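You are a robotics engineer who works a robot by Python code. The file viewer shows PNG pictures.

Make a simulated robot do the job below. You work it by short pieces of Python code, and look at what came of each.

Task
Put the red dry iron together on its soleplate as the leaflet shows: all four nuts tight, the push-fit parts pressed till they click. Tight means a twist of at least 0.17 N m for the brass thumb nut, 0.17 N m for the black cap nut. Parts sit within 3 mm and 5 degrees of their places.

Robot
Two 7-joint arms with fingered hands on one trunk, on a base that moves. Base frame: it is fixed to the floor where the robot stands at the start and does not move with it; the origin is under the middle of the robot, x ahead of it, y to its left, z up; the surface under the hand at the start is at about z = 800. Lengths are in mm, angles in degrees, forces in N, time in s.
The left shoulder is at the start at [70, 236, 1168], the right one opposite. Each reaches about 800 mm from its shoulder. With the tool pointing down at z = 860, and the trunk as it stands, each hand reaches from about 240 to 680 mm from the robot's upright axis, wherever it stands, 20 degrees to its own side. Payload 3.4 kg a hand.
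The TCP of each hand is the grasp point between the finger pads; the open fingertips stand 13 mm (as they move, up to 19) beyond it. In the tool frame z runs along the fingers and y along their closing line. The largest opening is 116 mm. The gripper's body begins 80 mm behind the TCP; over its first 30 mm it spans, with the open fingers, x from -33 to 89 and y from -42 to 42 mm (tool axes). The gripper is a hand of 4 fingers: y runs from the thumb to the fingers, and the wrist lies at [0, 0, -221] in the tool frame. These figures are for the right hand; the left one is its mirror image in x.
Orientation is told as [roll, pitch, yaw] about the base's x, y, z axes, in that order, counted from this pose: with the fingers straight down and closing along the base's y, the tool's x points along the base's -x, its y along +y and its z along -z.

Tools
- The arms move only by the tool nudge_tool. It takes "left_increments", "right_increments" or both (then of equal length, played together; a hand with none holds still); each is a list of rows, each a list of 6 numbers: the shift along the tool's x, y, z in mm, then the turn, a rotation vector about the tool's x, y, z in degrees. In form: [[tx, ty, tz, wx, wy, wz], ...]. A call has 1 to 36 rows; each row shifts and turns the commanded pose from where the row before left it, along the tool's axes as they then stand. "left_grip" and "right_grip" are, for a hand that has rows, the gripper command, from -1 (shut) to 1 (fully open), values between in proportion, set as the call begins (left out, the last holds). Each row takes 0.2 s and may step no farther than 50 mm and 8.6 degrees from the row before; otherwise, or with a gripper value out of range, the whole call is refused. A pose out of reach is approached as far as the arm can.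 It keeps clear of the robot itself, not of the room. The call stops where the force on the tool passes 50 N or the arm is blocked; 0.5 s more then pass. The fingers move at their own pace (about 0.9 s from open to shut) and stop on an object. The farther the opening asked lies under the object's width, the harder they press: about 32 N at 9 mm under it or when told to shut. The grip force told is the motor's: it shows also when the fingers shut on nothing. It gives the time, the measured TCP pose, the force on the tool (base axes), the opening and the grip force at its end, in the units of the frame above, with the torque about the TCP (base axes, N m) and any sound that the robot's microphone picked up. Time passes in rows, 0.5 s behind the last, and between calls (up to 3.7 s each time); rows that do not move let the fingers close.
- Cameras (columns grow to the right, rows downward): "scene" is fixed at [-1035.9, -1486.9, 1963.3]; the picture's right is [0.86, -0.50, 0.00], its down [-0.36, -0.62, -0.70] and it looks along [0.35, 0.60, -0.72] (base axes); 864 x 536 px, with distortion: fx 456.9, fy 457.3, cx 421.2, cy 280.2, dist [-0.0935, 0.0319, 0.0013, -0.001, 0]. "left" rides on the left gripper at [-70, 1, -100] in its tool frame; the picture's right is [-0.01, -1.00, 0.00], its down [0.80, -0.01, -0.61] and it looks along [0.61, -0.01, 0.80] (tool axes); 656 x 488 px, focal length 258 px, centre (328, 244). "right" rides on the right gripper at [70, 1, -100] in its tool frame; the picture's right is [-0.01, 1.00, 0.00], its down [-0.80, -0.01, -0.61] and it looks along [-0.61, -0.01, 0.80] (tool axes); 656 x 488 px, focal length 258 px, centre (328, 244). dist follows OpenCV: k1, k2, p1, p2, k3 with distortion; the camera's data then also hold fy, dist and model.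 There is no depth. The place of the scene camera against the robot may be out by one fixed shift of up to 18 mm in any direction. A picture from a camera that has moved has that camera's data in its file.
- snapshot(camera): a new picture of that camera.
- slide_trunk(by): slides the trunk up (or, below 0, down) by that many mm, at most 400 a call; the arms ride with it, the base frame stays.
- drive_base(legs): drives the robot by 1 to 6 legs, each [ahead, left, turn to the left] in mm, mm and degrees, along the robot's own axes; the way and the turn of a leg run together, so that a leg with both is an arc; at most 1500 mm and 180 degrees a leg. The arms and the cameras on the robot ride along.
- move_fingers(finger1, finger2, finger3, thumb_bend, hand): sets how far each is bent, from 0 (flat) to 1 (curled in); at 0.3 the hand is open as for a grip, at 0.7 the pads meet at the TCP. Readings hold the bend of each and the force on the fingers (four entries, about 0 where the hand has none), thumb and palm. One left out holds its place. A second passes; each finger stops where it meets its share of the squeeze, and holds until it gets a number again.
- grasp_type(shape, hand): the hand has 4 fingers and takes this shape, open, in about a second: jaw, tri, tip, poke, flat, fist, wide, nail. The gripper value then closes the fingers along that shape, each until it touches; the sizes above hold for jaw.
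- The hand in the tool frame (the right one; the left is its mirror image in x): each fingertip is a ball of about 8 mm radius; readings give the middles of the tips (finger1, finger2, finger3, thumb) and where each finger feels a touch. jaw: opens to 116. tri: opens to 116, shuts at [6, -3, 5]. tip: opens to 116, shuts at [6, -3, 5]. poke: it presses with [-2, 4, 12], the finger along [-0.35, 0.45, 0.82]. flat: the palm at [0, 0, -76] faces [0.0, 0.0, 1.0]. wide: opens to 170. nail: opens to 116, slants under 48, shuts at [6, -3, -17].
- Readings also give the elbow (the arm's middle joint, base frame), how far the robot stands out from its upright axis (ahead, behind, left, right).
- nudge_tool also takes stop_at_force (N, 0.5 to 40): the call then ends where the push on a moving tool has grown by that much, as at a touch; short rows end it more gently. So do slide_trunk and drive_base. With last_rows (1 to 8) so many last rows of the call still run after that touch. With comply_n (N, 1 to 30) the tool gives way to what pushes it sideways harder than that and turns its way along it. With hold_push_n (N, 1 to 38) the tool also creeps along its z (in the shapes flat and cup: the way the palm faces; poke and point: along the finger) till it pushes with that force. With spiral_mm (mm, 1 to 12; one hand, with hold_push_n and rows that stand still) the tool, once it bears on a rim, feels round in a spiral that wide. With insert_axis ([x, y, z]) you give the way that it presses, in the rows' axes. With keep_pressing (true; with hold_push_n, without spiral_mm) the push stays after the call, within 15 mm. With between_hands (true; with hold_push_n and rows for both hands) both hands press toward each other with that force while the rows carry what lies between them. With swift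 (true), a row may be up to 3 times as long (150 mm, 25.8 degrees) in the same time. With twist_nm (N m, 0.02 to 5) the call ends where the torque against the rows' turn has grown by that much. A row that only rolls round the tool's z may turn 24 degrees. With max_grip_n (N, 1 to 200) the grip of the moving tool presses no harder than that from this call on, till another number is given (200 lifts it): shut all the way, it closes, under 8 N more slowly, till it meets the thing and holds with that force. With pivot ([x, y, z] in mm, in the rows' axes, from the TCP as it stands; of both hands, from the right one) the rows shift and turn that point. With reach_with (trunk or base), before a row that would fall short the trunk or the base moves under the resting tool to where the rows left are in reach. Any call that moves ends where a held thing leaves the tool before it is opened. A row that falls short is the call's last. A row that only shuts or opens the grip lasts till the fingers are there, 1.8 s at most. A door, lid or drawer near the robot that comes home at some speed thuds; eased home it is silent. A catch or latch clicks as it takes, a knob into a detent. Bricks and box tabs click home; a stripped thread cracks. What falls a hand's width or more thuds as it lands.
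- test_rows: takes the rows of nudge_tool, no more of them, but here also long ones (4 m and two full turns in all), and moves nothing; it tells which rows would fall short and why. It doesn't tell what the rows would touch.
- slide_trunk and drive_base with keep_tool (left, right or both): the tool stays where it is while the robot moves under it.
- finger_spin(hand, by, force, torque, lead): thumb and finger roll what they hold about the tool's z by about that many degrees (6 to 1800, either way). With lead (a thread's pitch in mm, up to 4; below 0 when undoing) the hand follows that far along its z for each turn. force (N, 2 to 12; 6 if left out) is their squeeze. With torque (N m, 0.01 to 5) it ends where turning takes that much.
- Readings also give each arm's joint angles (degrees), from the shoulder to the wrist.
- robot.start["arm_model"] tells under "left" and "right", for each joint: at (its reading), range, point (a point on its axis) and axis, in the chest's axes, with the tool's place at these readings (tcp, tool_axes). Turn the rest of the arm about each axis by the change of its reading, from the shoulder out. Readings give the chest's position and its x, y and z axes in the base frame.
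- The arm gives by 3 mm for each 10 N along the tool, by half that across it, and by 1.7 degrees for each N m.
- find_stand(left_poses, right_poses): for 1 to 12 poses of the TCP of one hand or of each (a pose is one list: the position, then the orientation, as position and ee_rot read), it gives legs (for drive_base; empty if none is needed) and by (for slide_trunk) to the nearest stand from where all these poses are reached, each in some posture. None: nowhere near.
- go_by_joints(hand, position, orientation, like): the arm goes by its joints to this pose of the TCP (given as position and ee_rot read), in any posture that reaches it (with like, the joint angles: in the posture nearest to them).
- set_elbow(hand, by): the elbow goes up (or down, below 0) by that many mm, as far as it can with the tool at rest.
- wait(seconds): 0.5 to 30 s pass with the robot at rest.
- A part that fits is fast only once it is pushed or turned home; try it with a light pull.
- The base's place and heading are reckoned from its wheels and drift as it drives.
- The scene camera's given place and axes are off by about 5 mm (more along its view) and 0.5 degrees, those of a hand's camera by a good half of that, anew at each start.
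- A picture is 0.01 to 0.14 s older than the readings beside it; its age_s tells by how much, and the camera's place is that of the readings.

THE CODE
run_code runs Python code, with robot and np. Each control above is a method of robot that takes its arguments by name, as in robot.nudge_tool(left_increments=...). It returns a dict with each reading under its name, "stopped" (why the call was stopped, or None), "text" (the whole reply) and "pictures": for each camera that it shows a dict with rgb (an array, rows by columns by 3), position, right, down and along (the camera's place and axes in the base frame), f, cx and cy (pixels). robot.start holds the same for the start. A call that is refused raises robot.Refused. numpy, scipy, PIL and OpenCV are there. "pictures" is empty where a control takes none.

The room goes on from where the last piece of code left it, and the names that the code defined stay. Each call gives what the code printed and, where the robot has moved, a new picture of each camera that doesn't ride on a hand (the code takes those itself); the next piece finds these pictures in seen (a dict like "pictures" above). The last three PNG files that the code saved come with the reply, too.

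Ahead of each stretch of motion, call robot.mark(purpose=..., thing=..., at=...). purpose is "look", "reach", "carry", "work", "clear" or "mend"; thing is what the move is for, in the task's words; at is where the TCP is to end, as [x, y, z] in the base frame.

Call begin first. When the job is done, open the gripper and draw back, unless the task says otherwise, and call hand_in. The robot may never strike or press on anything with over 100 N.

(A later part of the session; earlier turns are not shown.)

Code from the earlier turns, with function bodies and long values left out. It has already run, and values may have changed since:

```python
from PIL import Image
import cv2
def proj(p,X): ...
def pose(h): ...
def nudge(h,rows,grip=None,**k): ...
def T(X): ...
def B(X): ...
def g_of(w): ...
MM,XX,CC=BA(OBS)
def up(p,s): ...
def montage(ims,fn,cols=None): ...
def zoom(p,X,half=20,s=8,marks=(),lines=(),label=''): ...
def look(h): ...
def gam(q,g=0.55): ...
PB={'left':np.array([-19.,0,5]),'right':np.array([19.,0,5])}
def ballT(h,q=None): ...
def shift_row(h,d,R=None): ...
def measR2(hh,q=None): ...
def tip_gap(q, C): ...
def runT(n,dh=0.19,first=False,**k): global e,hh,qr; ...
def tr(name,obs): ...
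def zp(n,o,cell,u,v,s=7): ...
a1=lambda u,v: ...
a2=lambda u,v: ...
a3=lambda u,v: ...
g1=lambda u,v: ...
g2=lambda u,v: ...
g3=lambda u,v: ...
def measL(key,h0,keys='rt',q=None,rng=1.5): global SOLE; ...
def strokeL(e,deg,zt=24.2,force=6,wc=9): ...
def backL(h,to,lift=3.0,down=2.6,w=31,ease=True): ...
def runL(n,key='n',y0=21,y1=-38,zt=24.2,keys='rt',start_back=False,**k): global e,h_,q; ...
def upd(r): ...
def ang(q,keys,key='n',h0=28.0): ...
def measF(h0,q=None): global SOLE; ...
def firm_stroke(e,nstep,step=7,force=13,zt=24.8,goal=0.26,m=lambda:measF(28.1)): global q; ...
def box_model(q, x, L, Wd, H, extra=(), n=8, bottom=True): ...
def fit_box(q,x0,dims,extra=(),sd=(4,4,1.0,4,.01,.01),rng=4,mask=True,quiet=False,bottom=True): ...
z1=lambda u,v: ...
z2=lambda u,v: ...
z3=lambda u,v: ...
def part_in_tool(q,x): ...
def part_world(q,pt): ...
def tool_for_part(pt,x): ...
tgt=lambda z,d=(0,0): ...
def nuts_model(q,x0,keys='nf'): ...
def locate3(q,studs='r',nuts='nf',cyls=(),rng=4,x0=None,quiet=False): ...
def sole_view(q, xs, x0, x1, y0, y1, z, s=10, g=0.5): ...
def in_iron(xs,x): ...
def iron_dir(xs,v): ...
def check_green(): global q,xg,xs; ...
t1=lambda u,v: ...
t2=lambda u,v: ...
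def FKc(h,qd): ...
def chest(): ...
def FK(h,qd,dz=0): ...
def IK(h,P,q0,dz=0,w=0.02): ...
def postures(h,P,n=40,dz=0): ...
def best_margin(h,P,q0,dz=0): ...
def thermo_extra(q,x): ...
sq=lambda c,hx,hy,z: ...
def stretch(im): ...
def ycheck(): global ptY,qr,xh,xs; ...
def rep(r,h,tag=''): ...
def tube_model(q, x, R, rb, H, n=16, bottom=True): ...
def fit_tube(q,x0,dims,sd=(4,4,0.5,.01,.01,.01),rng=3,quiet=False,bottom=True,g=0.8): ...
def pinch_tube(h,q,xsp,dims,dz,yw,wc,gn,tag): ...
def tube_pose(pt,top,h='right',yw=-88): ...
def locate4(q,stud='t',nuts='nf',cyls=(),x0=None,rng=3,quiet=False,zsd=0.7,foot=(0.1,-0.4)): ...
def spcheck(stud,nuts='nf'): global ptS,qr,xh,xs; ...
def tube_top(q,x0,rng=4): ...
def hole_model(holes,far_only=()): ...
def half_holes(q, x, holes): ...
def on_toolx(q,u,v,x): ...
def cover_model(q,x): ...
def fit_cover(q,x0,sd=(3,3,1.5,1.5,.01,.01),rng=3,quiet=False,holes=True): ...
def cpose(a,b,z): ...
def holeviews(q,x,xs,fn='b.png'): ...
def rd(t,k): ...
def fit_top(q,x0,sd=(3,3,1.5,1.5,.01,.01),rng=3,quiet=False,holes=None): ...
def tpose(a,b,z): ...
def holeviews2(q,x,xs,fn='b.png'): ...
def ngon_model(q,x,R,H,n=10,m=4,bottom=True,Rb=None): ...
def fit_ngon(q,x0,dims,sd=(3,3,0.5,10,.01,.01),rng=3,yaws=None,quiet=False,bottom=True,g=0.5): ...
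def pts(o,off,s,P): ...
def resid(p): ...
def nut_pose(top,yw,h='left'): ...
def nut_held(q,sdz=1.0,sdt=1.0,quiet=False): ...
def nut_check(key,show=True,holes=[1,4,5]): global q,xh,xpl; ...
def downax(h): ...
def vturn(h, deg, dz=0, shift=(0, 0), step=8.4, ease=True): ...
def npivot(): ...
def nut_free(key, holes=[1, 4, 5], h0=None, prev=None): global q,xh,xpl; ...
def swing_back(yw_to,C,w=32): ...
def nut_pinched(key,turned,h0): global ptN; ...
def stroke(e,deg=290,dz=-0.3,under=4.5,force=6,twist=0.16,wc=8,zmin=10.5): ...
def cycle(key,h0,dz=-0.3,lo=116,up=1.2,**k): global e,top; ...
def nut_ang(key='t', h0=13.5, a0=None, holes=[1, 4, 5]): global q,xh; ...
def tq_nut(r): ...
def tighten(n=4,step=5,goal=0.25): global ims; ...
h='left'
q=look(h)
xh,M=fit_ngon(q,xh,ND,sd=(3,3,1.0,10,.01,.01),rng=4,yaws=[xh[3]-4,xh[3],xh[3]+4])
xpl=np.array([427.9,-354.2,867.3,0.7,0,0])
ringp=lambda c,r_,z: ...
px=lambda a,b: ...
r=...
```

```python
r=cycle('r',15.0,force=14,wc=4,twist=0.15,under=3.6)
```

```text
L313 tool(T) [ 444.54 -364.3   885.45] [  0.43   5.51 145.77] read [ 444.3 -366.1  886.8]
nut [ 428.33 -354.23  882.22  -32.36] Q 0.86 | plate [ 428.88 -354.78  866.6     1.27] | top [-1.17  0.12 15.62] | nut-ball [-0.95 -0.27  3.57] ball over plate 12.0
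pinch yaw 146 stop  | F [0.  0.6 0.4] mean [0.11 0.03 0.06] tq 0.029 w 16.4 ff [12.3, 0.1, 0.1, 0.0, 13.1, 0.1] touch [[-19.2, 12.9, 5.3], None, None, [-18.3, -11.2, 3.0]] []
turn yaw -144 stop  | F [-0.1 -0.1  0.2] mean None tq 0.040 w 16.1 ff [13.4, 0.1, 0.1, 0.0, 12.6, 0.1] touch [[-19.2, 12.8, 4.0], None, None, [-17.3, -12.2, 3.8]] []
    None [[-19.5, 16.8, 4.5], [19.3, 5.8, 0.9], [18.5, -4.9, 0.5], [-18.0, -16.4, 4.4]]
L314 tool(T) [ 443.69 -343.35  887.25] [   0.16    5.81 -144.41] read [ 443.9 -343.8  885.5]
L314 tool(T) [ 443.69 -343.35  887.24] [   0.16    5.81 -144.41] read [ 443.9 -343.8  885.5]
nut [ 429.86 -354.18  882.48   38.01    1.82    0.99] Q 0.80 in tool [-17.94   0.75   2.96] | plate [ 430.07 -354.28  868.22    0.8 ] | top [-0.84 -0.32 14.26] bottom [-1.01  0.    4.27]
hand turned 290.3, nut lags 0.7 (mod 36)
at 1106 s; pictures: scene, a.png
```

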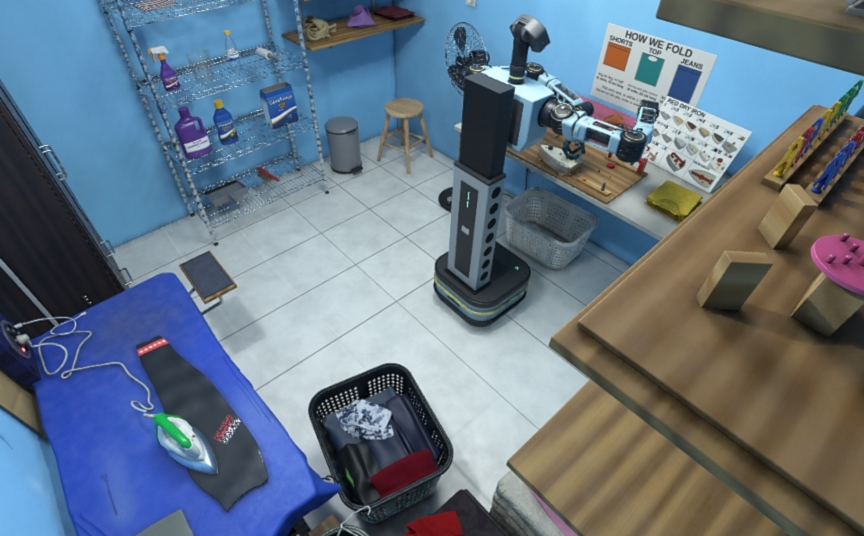

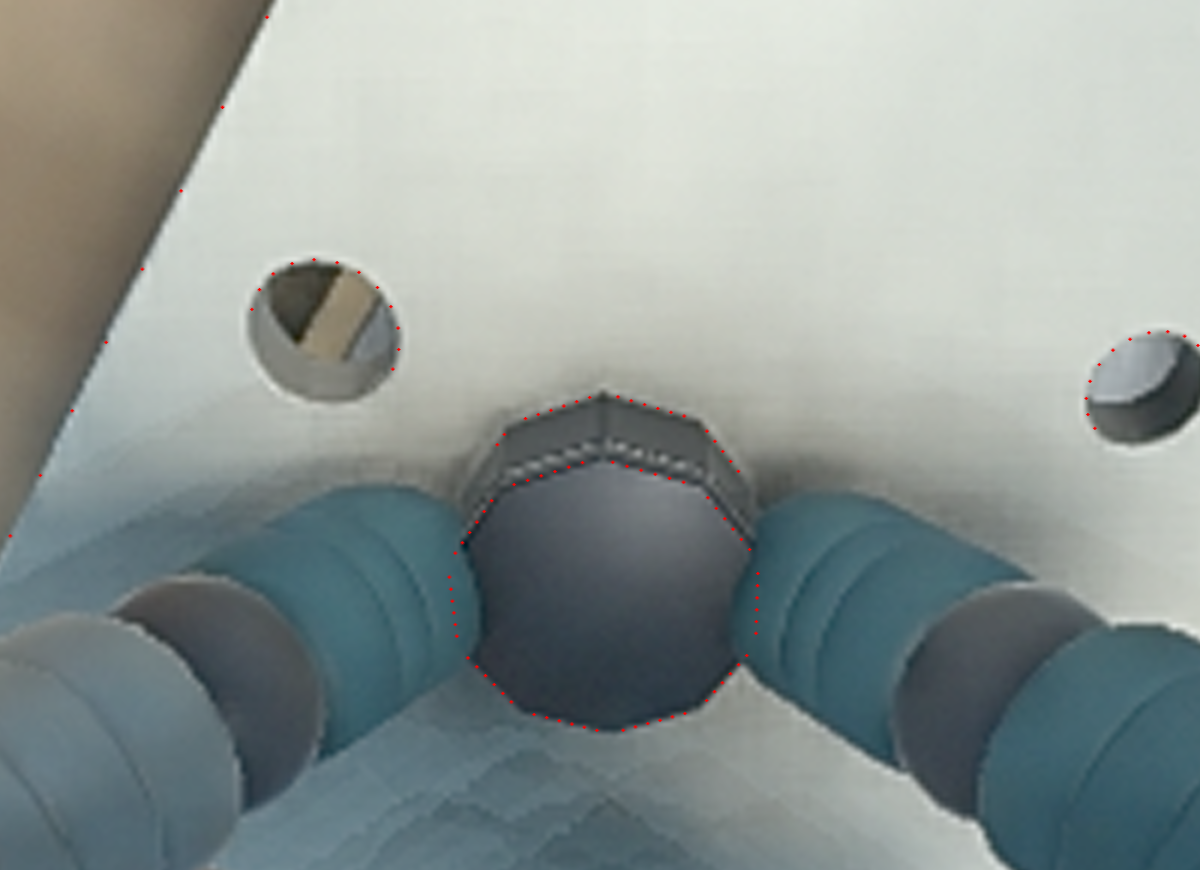

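```python
r=cycle('r',14.5,force=19,wc=3,twist=0.16,under=3.8,up=0.3)
```

```text
L315 tool(T) [ 443.79 -365.22  889.09] [ -0.03   6.13 144.86] read [ 442.4 -365.   888.7]
nut [ 428.77 -355.16  883.11   37.27] Q 0.91 | plate [ 429.37 -355.71  868.31    1.09] | top [-1.22  0.13 14.79] | nut-ball [-0.01 -0.5   1.02] ball over plate 13.8
pinch yaw 145 stop  | F [ 0.6  0.1 -0.4] mean [-0.31 -0.29  0.25] tq -0.022 w 19.0 ff [0.3, 0.0, 0.0, 0.0, 0.3, 0.0] touch [None, None, None, [-19.1, -11.4, 2.7]] []
turn yaw -145 stop  | F [-1.   1.4  0.5] mean None tq -0.009 w 11.3 ff [16.2, 0.0, 0.0, 0.0, 18.4, 0.0] touch [[-19.1, 10.3, 2.3], None, None, [-18.3, -12.2, 4.0]] []
    None [[-20.2, 11.7, 2.7], [18.6, 10.0, 4.9], [18.1, 3.7, -1.6], [-18.4, -14.1, 3.1]]
L316 tool(T) [ 444.98 -344.21  884.15] [  -0.2     6.25 -145.5 ] read [ 443.  -346.7  883. ]
L316 tool(T) [ 444.97 -344.33  884.04] [  -0.19    6.25 -145.5 ] read [ 443.  -346.7  883. ]
nut [ 429.21 -354.31  882.28  117.25    2.84    0.56] Q 0.78 in tool [-18.72  -0.69  -0.27] | plate [ 428.59 -354.07  868.4     0.35] | top [-0.01 -0.68 13.88] bottom [-0.1  -0.18  3.9 ]
hand turned 290.3, nut lags 10.3 (mod 36)
at 1124 s; pictures: scene, a.png
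```

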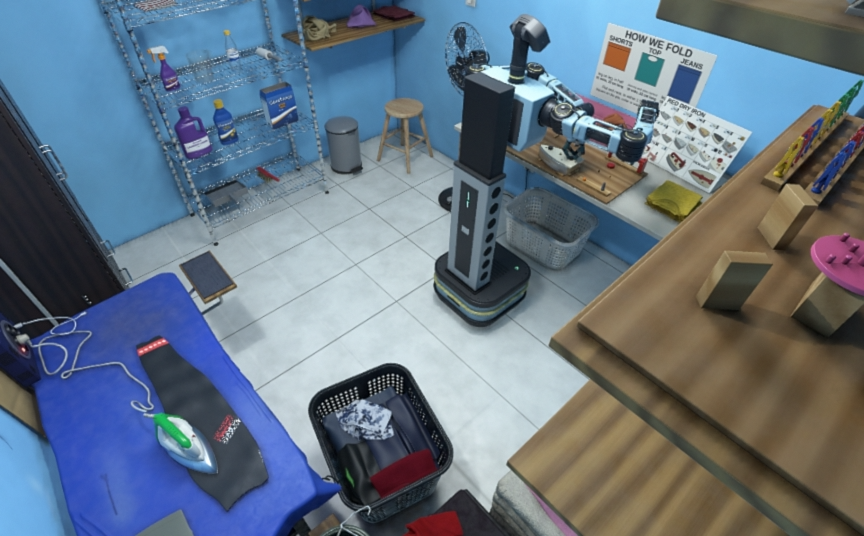

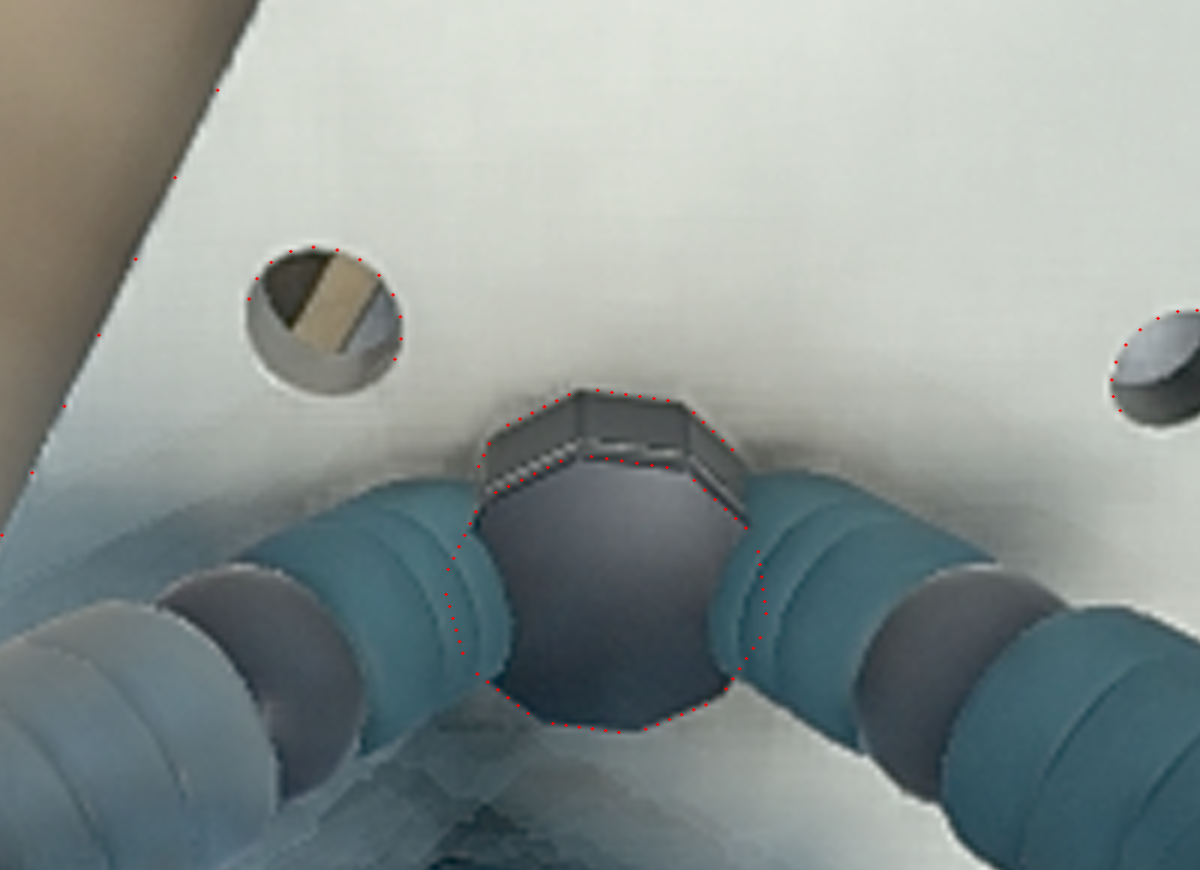

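```python
def stroke(e,deg=290,dz=-0.3,under=4.5,force=6,twist=0.16,wc=8,zmin=10.5):
    h='left'; d=np.r_[0.85*e[:2],e[2]-under]; d[2]=max(d[2],zmin-(ballT(h,q)[2]-xpl[2]))
    r=nudge(h,[shift_row(h,d)]+[[0.]*6]*4,g_of(wc),max_grip_n=force); rep(r,h,'pinch')
    r=nudge(h,vturn(h,deg,dz),pivot=(PB[h]*[0.97,1,0.85]).tolist(),twist_nm=twist); rep(r,h,'turn'); print('   ',r['stopped'],r['left_fingertips'])
    return r
r=cycle('r',14.0,dz=0,force=16,wc=4,twist=0.14,under=3.3,up=1.8)
```

```text
L317 tool(T) [ 436.78 -373.51  885.51] [  0.22   6.15 116.54] read [ 434.9 -373.7  886.1]
nut [ 429.39 -354.65  881.34  114.25] Q 0.91 | plate [ 428.81 -355.29  867.22    0.75] | top [-0.04  0.19 14.12] | nut-ball [0.84 2.44 2.84] ball over plate 11.3
pinch yaw 116 stop  | F [ 0.  -2.1 -1.2] mean [ 0.24 -0.35 -0.09] tq 0.023 w 16.8 ff [14.5, 0.0, 0.0, 0.0, 13.7, 0.0] touch [[-18.7, 11.7, 3.5], None, None, [-19.1, -11.4, 4.4]] []
turn yaw -41 stop stopped in row 21 (left hand): the torque grew by the amount asked; th | F [ 2.9 -1.4  0.5] mean None tq 0.035 w 16.1 ff [14.9, 0.0, 0.1, 0.1, 14.4, 0.0] touch [[-16.6, 11.4, 3.7], None, None, [-19.2, -12.0, 3.8]] []
    stopped in row 21 (left hand): the torque grew by the amount asked; the commanded pose is now the measured one [[-19.2, 16.7, 4.5], [18.3, 3.7, 1.9], [18.4, -7.1, 1.7], [-18.8, -16.7, 4.0]]
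L318 tool(T) [ 416.81 -343.48  887.02] [  0.42   6.31 -41.12] read [ 414.8 -342.9  885.4]
L318 tool(T) [ 416.8  -343.48  887.01] [  0.42   6.31 -41.12] read [ 414.8 -342.9  885.4]
nut [ 428.59 -354.73  882.06  -45.35    1.49    2.54] Q 0.64 in tool [-16.73  -0.74   3.13] | plate [ 427.61 -354.91  868.89    1.01] | top [ 0.35 -0.27 13.17] bottom [-0.08 -0.    3.18]
hand turned 157.5, nut lags -2.1 (mod 36)
at 1144 s; pictures: scene, a.png
```

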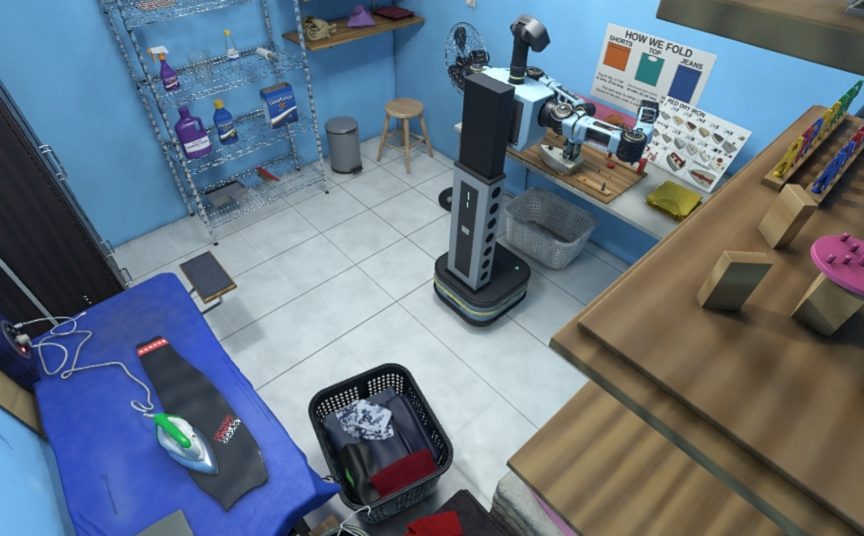

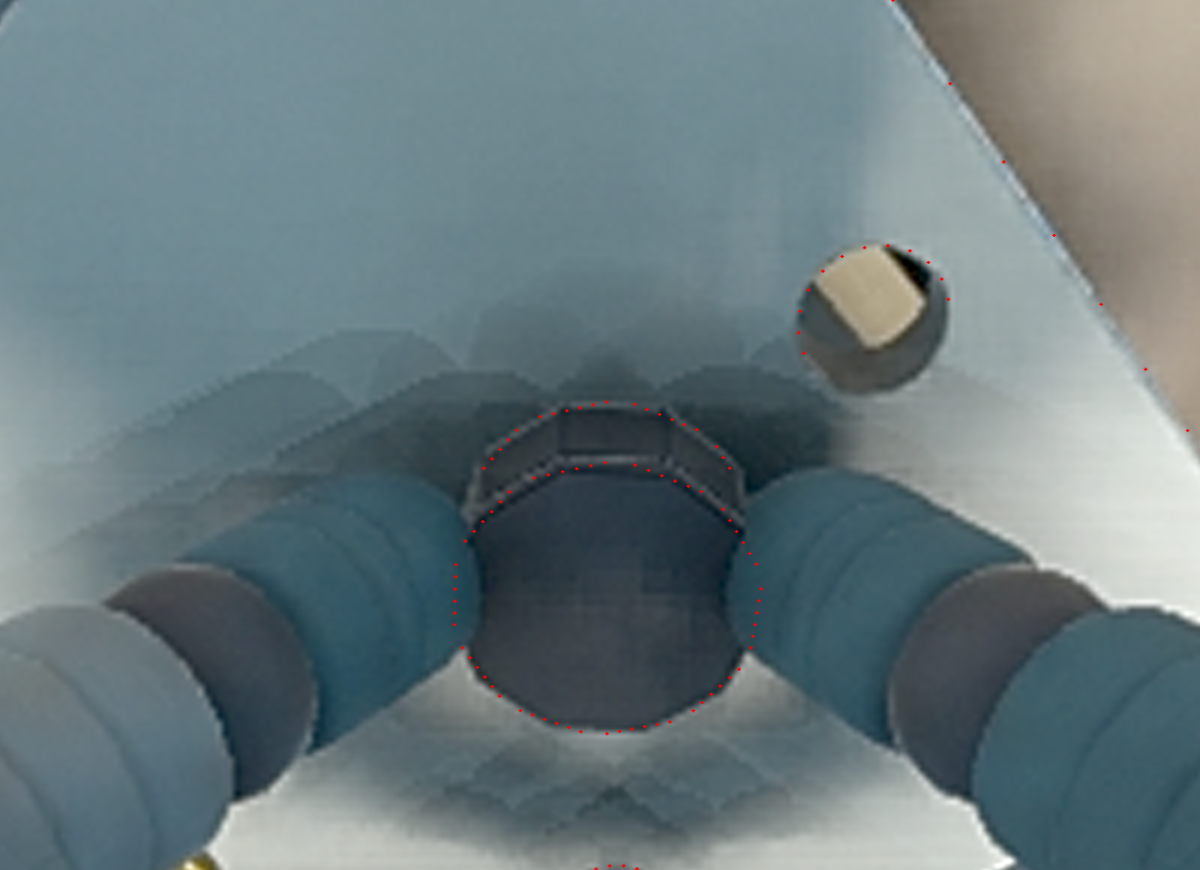

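```python
ims=[nut_ang()]
R=pose(h)[1]; d=T(R@np.array([1.5,0,0]))
r=nudge(h,vturn(h,14,-0.8,shift=d[:2],step=5,ease=False),g_of(3),max_grip_n=22,pivot=[-17.8,0,4],twist_nm=0.28); rep(r,h,'firm'); ims.append(nut_ang()); print('about nut axis %.3f'%tq_nut(r))
montage(ims,'a.png',cols=4)
```

```text
L319 tool(T) [ 416.79 -343.48  887.  ] [  0.42   6.31 -41.12] read [ 414.8 -342.9  885.4]
   nut [ 429.23 -355.28  883.49  -62.92] mod36 9.1 Q 0.71 in tool [-17.41  -0.72   1.61] hand yaw -41.1
firm yaw -55 stop  | F [ 5.5 -5.5  1.1] mean None tq 0.226 w 16.1 ff [22.0, 0.1, 0.0, 0.0, 22.8, 0.0] touch [[-17.3, 10.7, 4.5], None, None, [-18.0, -12.9, 3.8]] []
L320 tool(T) [ 418.98 -339.12  884.73] [  0.29   6.04 -54.68] read [ 418.8 -340.8  884.2]
   nut [ 428.75 -354.08  882.39  -69.19] mod36 2.8 Q 0.74 in tool [-18.    -0.67   0.45] hand yaw -54.7
about nut axis 0.221
at 1145 s; pictures: scene, a.png
```

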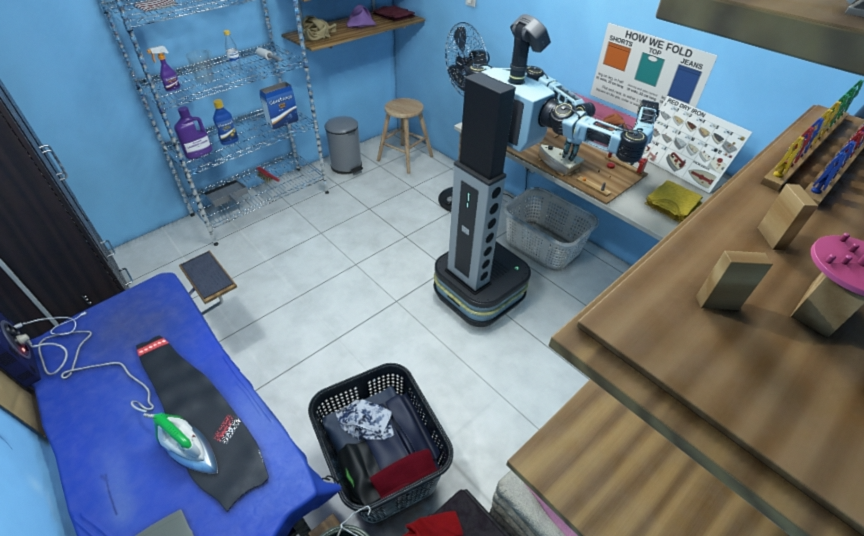

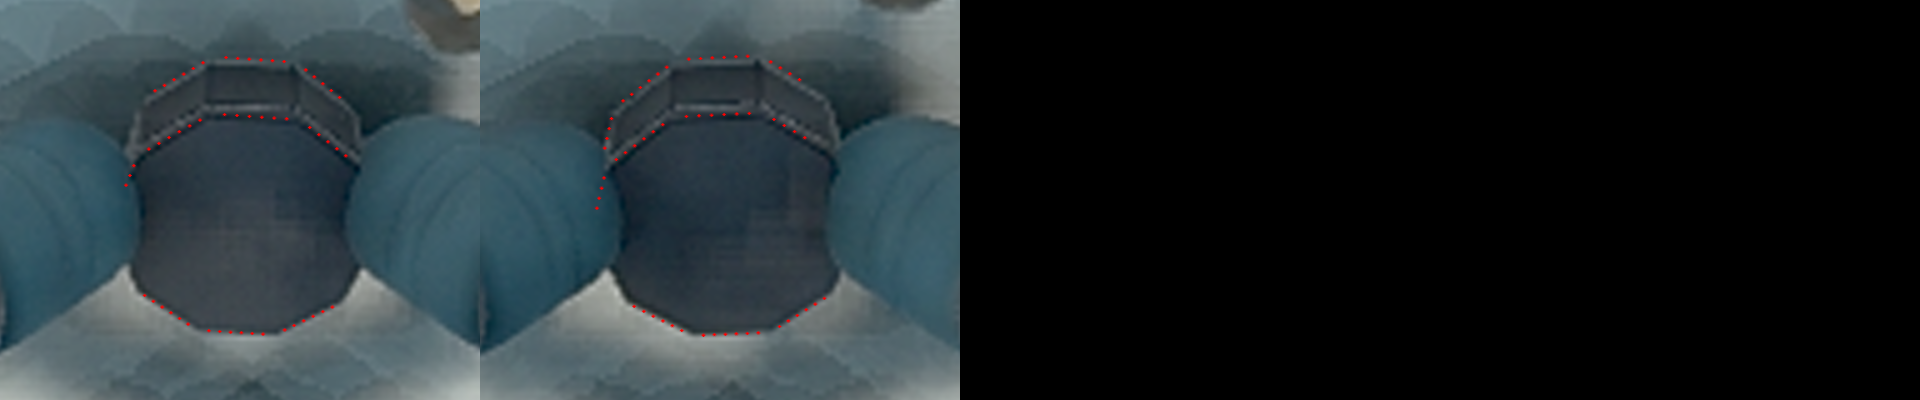

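```python
r=nudge(h,vturn(h,5,0,shift=(0.7,-0.7),step=2.6,ease=False),pivot=[-18,-0.5,4],twist_nm=0.15); rep(r,h,'step'); ims.append(nut_ang()); print('about nut axis %.3f'%tq_nut(r))
montage(ims,'a.png',cols=4)
```

```text
step yaw -60 stop  | F [ 2.3 -4.5  1.3] mean None tq 0.296 w 16.1 ff [21.1, 0.0, 0.0, 0.1, 23.0, 0.0] touch [[-18.7, 11.6, 4.2], None, None, [-18.7, -13.1, 3.1]] []
L321 tool(T) [ 418.88 -338.94  884.28] [  0.61   6.   -59.59] read [ 419.7 -339.1  885.8]
   nut [ 426.9  -354.03  881.85  -72.39] mod36 35.6 Q 0.78 in tool [-17.24  -0.73   0.63] hand yaw -59.6
about nut axis 0.291
at 1146 s; pictures: scene, a.png
```

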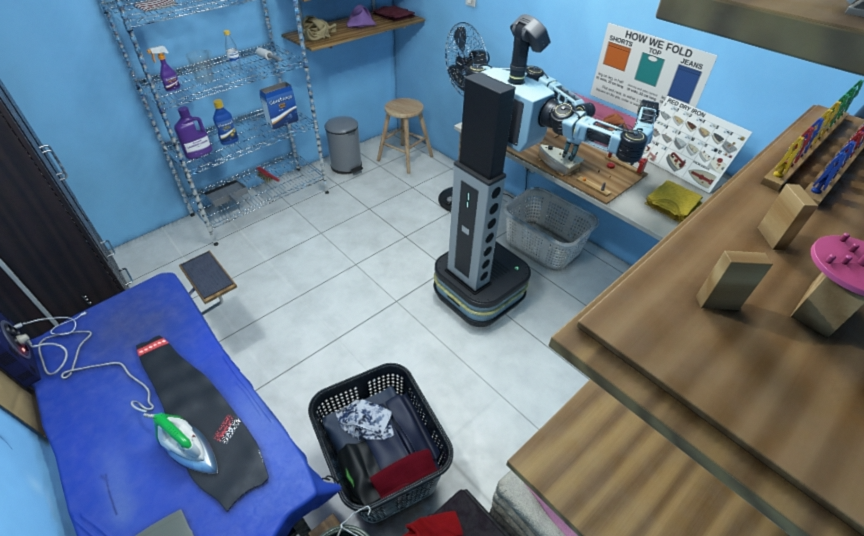

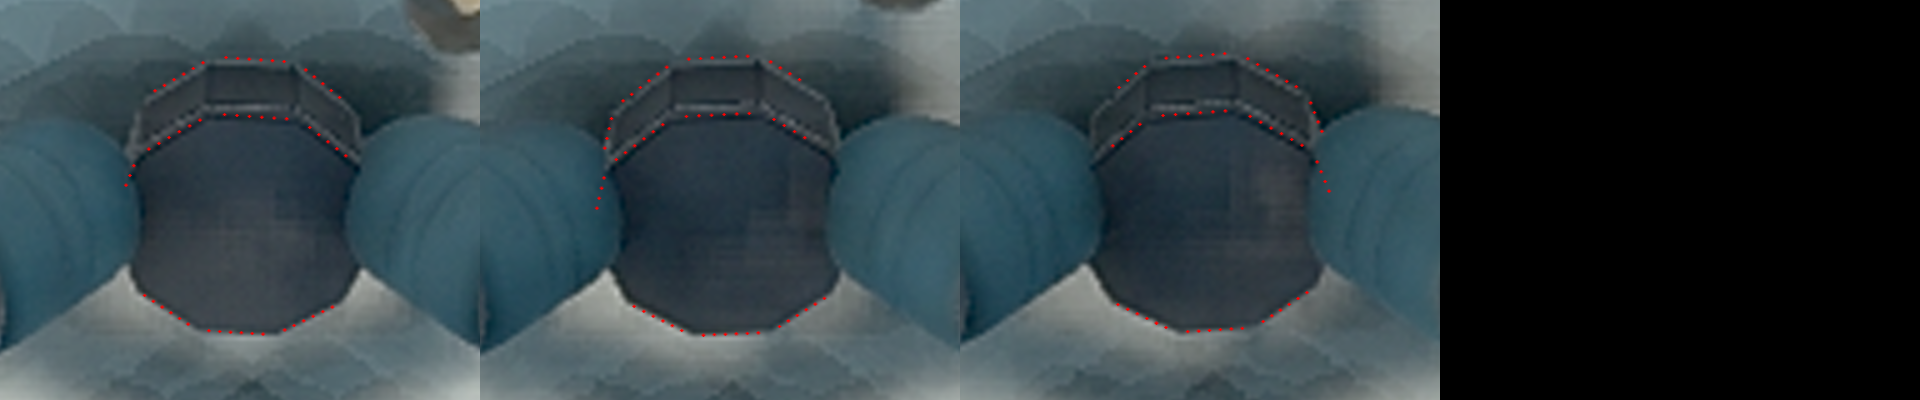

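```python
qr=look('right'); Image.fromarray(up(gam(qr,0.8),2)).save('a.png')
P={'lamp':(394,-457,826),'sleeve':(397,-560,845),'dial':(612,-466,828),'handle':(668,-500,870)}
for k,p in P.items():
    L=[]
    for n,qq in CC.items():
        X=B(p); uv=proj(qq,X); d=X-qq['position']
        if d@qq['along']>0 and 20<uv[0]<636 and 20<uv[1]<330: L.append((round(np.linalg.norm(d)),n,uv.round().tolist()))
    print(k,sorted(L)[:14])
import os; print([f for f in os.listdir('.') if 'leaf' in f.lower() or f.startswith('lf')][:20], len(os.listdir('.')))
```

```text
R322 tool(T) [ 498.1  -590.42  961.12] [ -0.02   0.17 -80.49] read [ 498.  -590.4  960.6]
lamp [(184, 'L318', [534.0, 65.0]), (184, 'L319', [534.0, 65.0]), (186, 'R233', [44.0, 129.0]), (187, 'R234', [44.0, 129.0]), (188, 'L96', [636.0, 141.0]), (189, 'L95', [622.0, 161.0]), (190, 'R224', [77.0, 250.0]), (192, 'L180', [619.0, 156.0]), (192, 'R223', [81.0, 252.0]), (195, 'L94', [602.0, 183.0]), (196, 'L179', [597.0, 186.0]), (200, 'L178', [578.0, 215.0]), (202, 'L102', [571.0, 215.0]), (202, 'L104', [572.0, 214.0])]
sleeve [(207, 'R232', [111.0, 316.0]), (237, 'R322', [198.0, 87.0]), (276, 'L313', [84.0, 267.0]), (277, 'L315', [91.0, 266.0]), (279, 'L306', [90.0, 267.0]), (281, 'L305', [92.0, 260.0]), (282, 'L311', [113.0, 280.0]), (283, 'L309', [119.0, 287.0]), (290, 'L304', [107.0, 244.0]), (291, 'L317', [206.0, 320.0]), (292, 'L307', [482.0, 311.0]), (330, 'L203', [571.0, 312.0]), (331, 'R0', [227.0, 205.0]), (333, 'L202', [567.0, 305.0])]
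dial [(139, 'R115', [448.0, 244.0]), (142, 'R114', [446.0, 240.0]), (146, 'R209', [225.0, 284.0]), (149, 'R207', [226.0, 283.0]), (149, 'R208', [230.0, 284.0]), (154, 'R233', [510.0, 159.0]), (154, 'R234', [508.0, 160.0]), (162, 'R206', [237.0, 268.0]), (163, 'R224', [488.0, 277.0]), (165, 'R223', [485.0, 279.0]), (172, 'R112', [420.0, 213.0]), (175, 'R232', [484.0, 160.0]), (178, 'L189', [612.0, 129.0]), (181, 'L192', [619.0, 122.0])]
handle [(163, 'R112', [368.0, 328.0]), (257, 'R205', [205.0, 273.0]), (265, 'R322', [634.0, 58.0]), (291, 'R14', [304.0, 259.0]), (292, 'R22', [306.0, 258.0]), (292, 'R52', [306.0, 257.0]), (293, 'R111', [305.0, 256.0]), (293, 'R2', [306.0, 257.0]), (293, 'R72', [306.0, 259.0]), (293, 'R79', [304.0, 257.0]), (293, 'R90', [306.0, 257.0]), (293, 'R92', [306.0, 257.0]), (333, 'L312', [33.0, 325.0]), (333, 'R1', [366.0, 263.0])]
[] 17
at 1146 s; pictures: a.png
```

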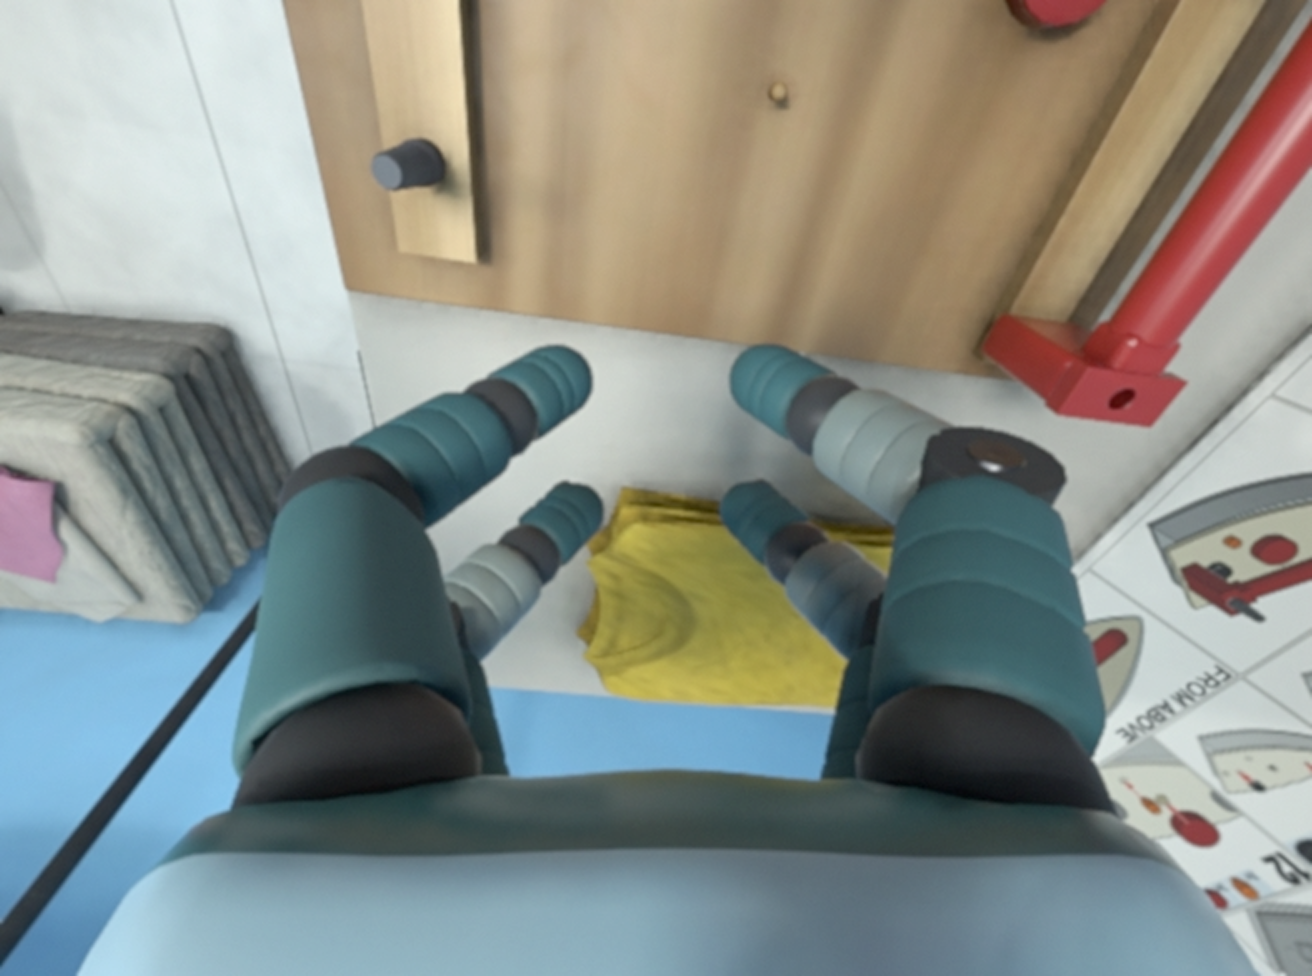

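```python
ims=[]
for n in ['L318','L304','L313','L307','R233','L180']: ims.append(zoom(gam(CC[n],0.8),B([392,-457,826]),24,6,label=n))
for n in ['R115','R209','R233','R224','L189','L304']: ims.append(zoom(gam(CC[n],0.8),B([608,-466,826]),48,3,label=n))
for n in ['R232','R322','L313','L304','L317','L307']: ims.append(zoom(gam(CC[n],0.8),B([392,-560,840]),36,4,label=n))
montage(ims,'a.png',cols=6)
print(os.listdir('.'))
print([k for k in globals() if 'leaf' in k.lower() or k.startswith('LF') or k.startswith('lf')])
```

```text
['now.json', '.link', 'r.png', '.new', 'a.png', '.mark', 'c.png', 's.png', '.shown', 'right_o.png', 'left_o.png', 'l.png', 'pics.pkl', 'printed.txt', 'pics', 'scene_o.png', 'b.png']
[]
at 1146 s; pictures: a.png
```

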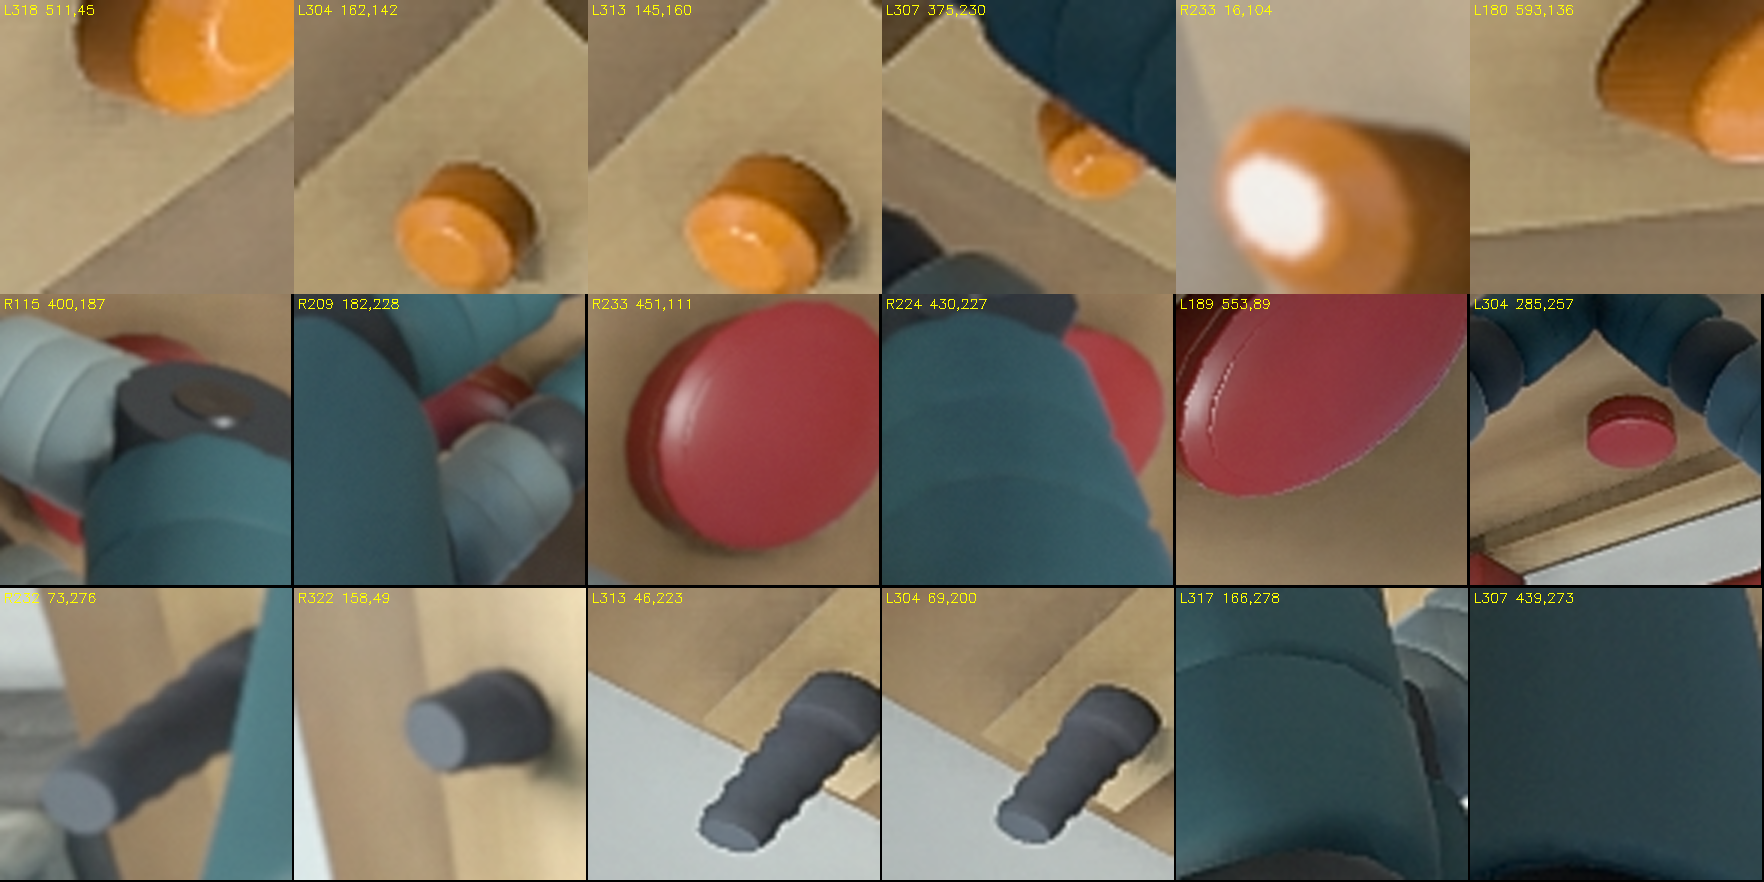

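```python
print([ (n,T(CC[n]['position']).round(0).tolist(),T(CC[n]['along']).round(2).tolist()) for n in sorted(CC.keys(),key=lambda s:int(s[1:]))[:10]])
Image.fromarray(np.hstack([up(CC['R1'],1.5),up(CC['R2'],1.5)])).save('a.png')
Image.fromarray(np.hstack([up(CC['R205'],1.5),up(CC['R112'],1.5)])).save('b.png')
print(sorted(os.listdir('pics'))[:30])
```

```text
[('L0', [502.0, -84.0, 1242.0], [-0.6, 0.09, -0.8]), ('R0', [273.0, -418.0, 1116.0], [0.59, -0.1, -0.8]), ('L1', [621.0, -179.0, 1242.0], [-0.61, -0.01, -0.8]), ('R1', [450.0, -547.0, 1117.0], [0.6, -0.01, -0.8]), ('L2', [536.0, -117.0, 1121.0], [-0.39, 0.46, -0.8]), ('R2', [506.0, -601.0, 1092.0], [0.47, 0.39, -0.79]), ('L3', [426.0, 4.0, 1014.0], [-0.01, 0.61, -0.8]), ('L11', [413.0, 31.0, 956.0], [-0.02, 0.61, -0.79]), ('L12', [412.0, 32.0, 932.0], [-0.01, 0.6, -0.8]), ('L13', [412.0, 29.0, 952.0], [-0.01, 0.6, -0.8])]
['000_left.json', '000_left.png', '000_right.json', '000_right.png', '000_scene.json', '000_scene.png', '001_scene.json', '001_scene.png', '002_scene.json', '002_scene.png', '003_left.json', '003_left.png', '004_right.json', '004_right.png', '006_left.json', '006_left.png', '007_right.json', '007_right.png', '008_scene.json', '008_scene.png', '011_right.json', '011_right.png', '012_scene.json', '012_scene.png', '016_scene.json', '016_scene.png', '018_left.json', '018_left.png', '019_right.json', '019_right.png']
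at 1146 s; pictures: a.png, b.png
```

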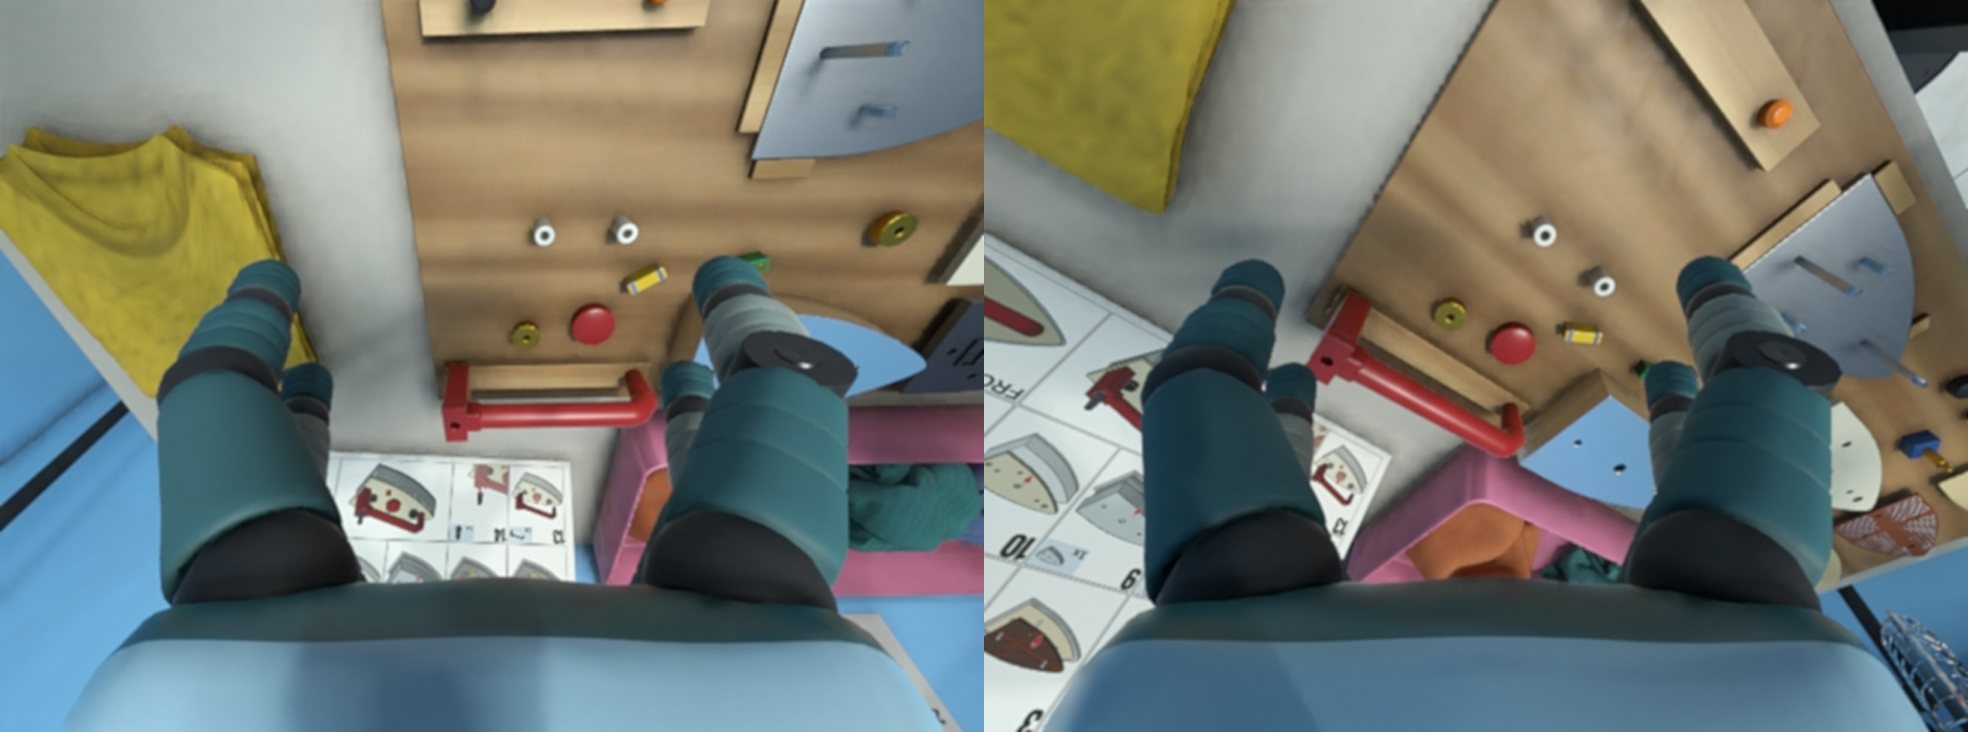

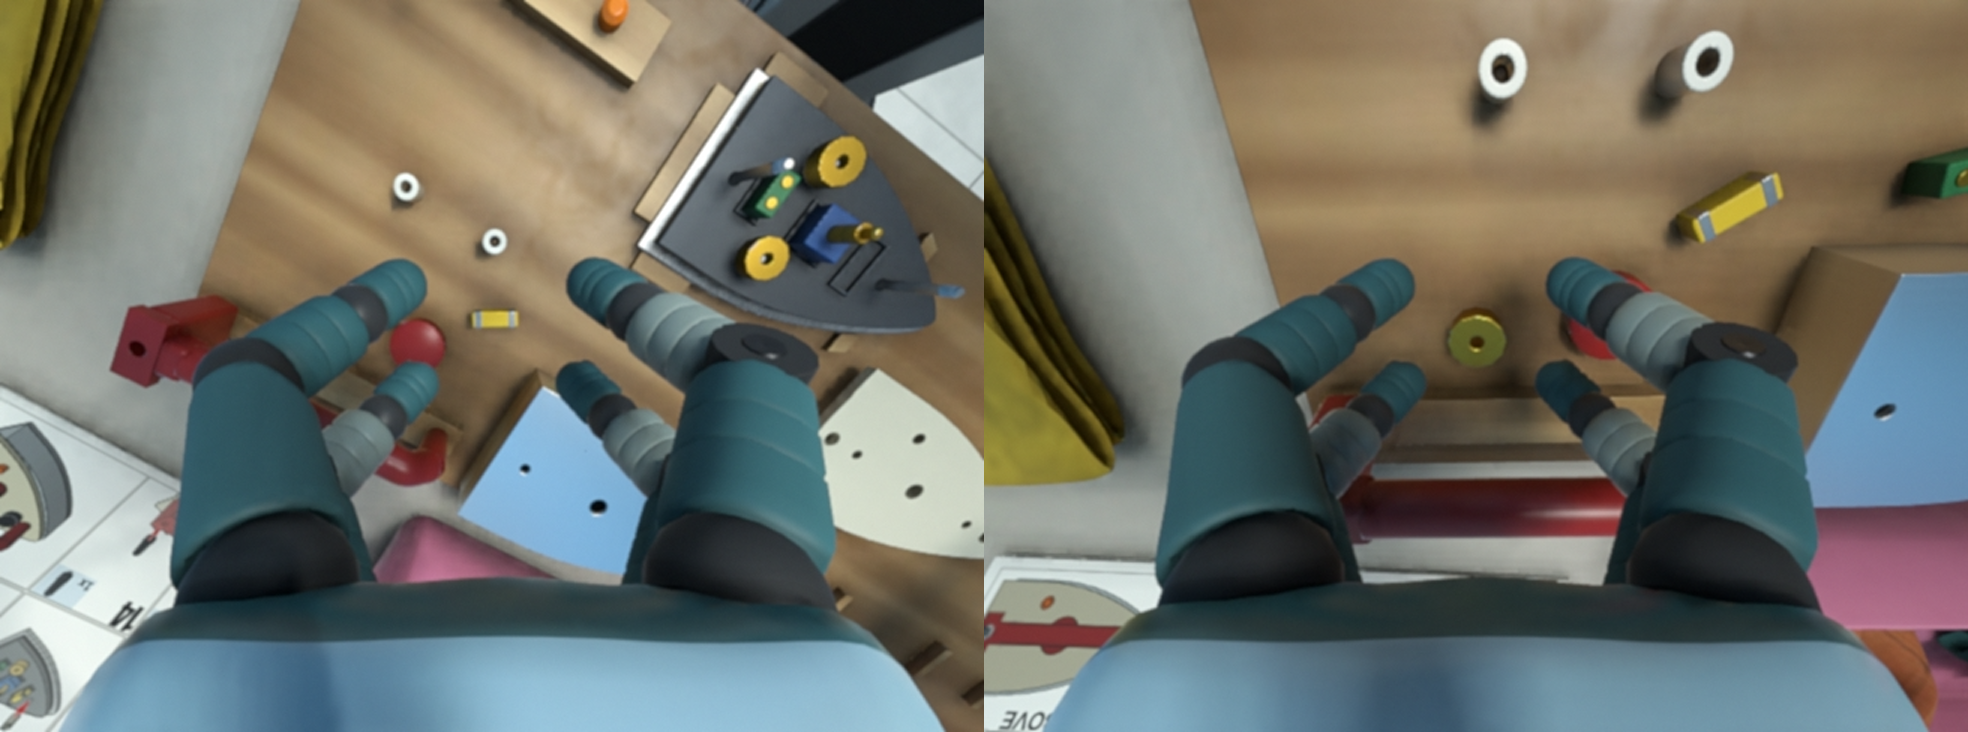

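```python
ims=[]
def zz(n,u,v,half=22,s=14,g=0.9):
    qq=CC[n]; im=cv2.resize(gam(qq,g)['rgb'][v-half:v+half,u-half:u+half],None,fx=s,fy=s,interpolation=cv2.INTER_CUBIC); cv2.putText(im,'%s %d,%d'%(n,u-half,v-half),(3,14),0,0.5,(255,255,0),1); return im
ims=[zz('L304',191,180),zz('L313',174,197),zz('L318',548,50),zz('L307',409,255),zz('L304',338,303),zz('L313',350,335)]
montage(ims,'a.png',cols=3)
print(proj(CC['L313'],B([608,-466,826])))
```

```text
[333.93945351 327.39931934]
at 1146 s; pictures: a.png
```

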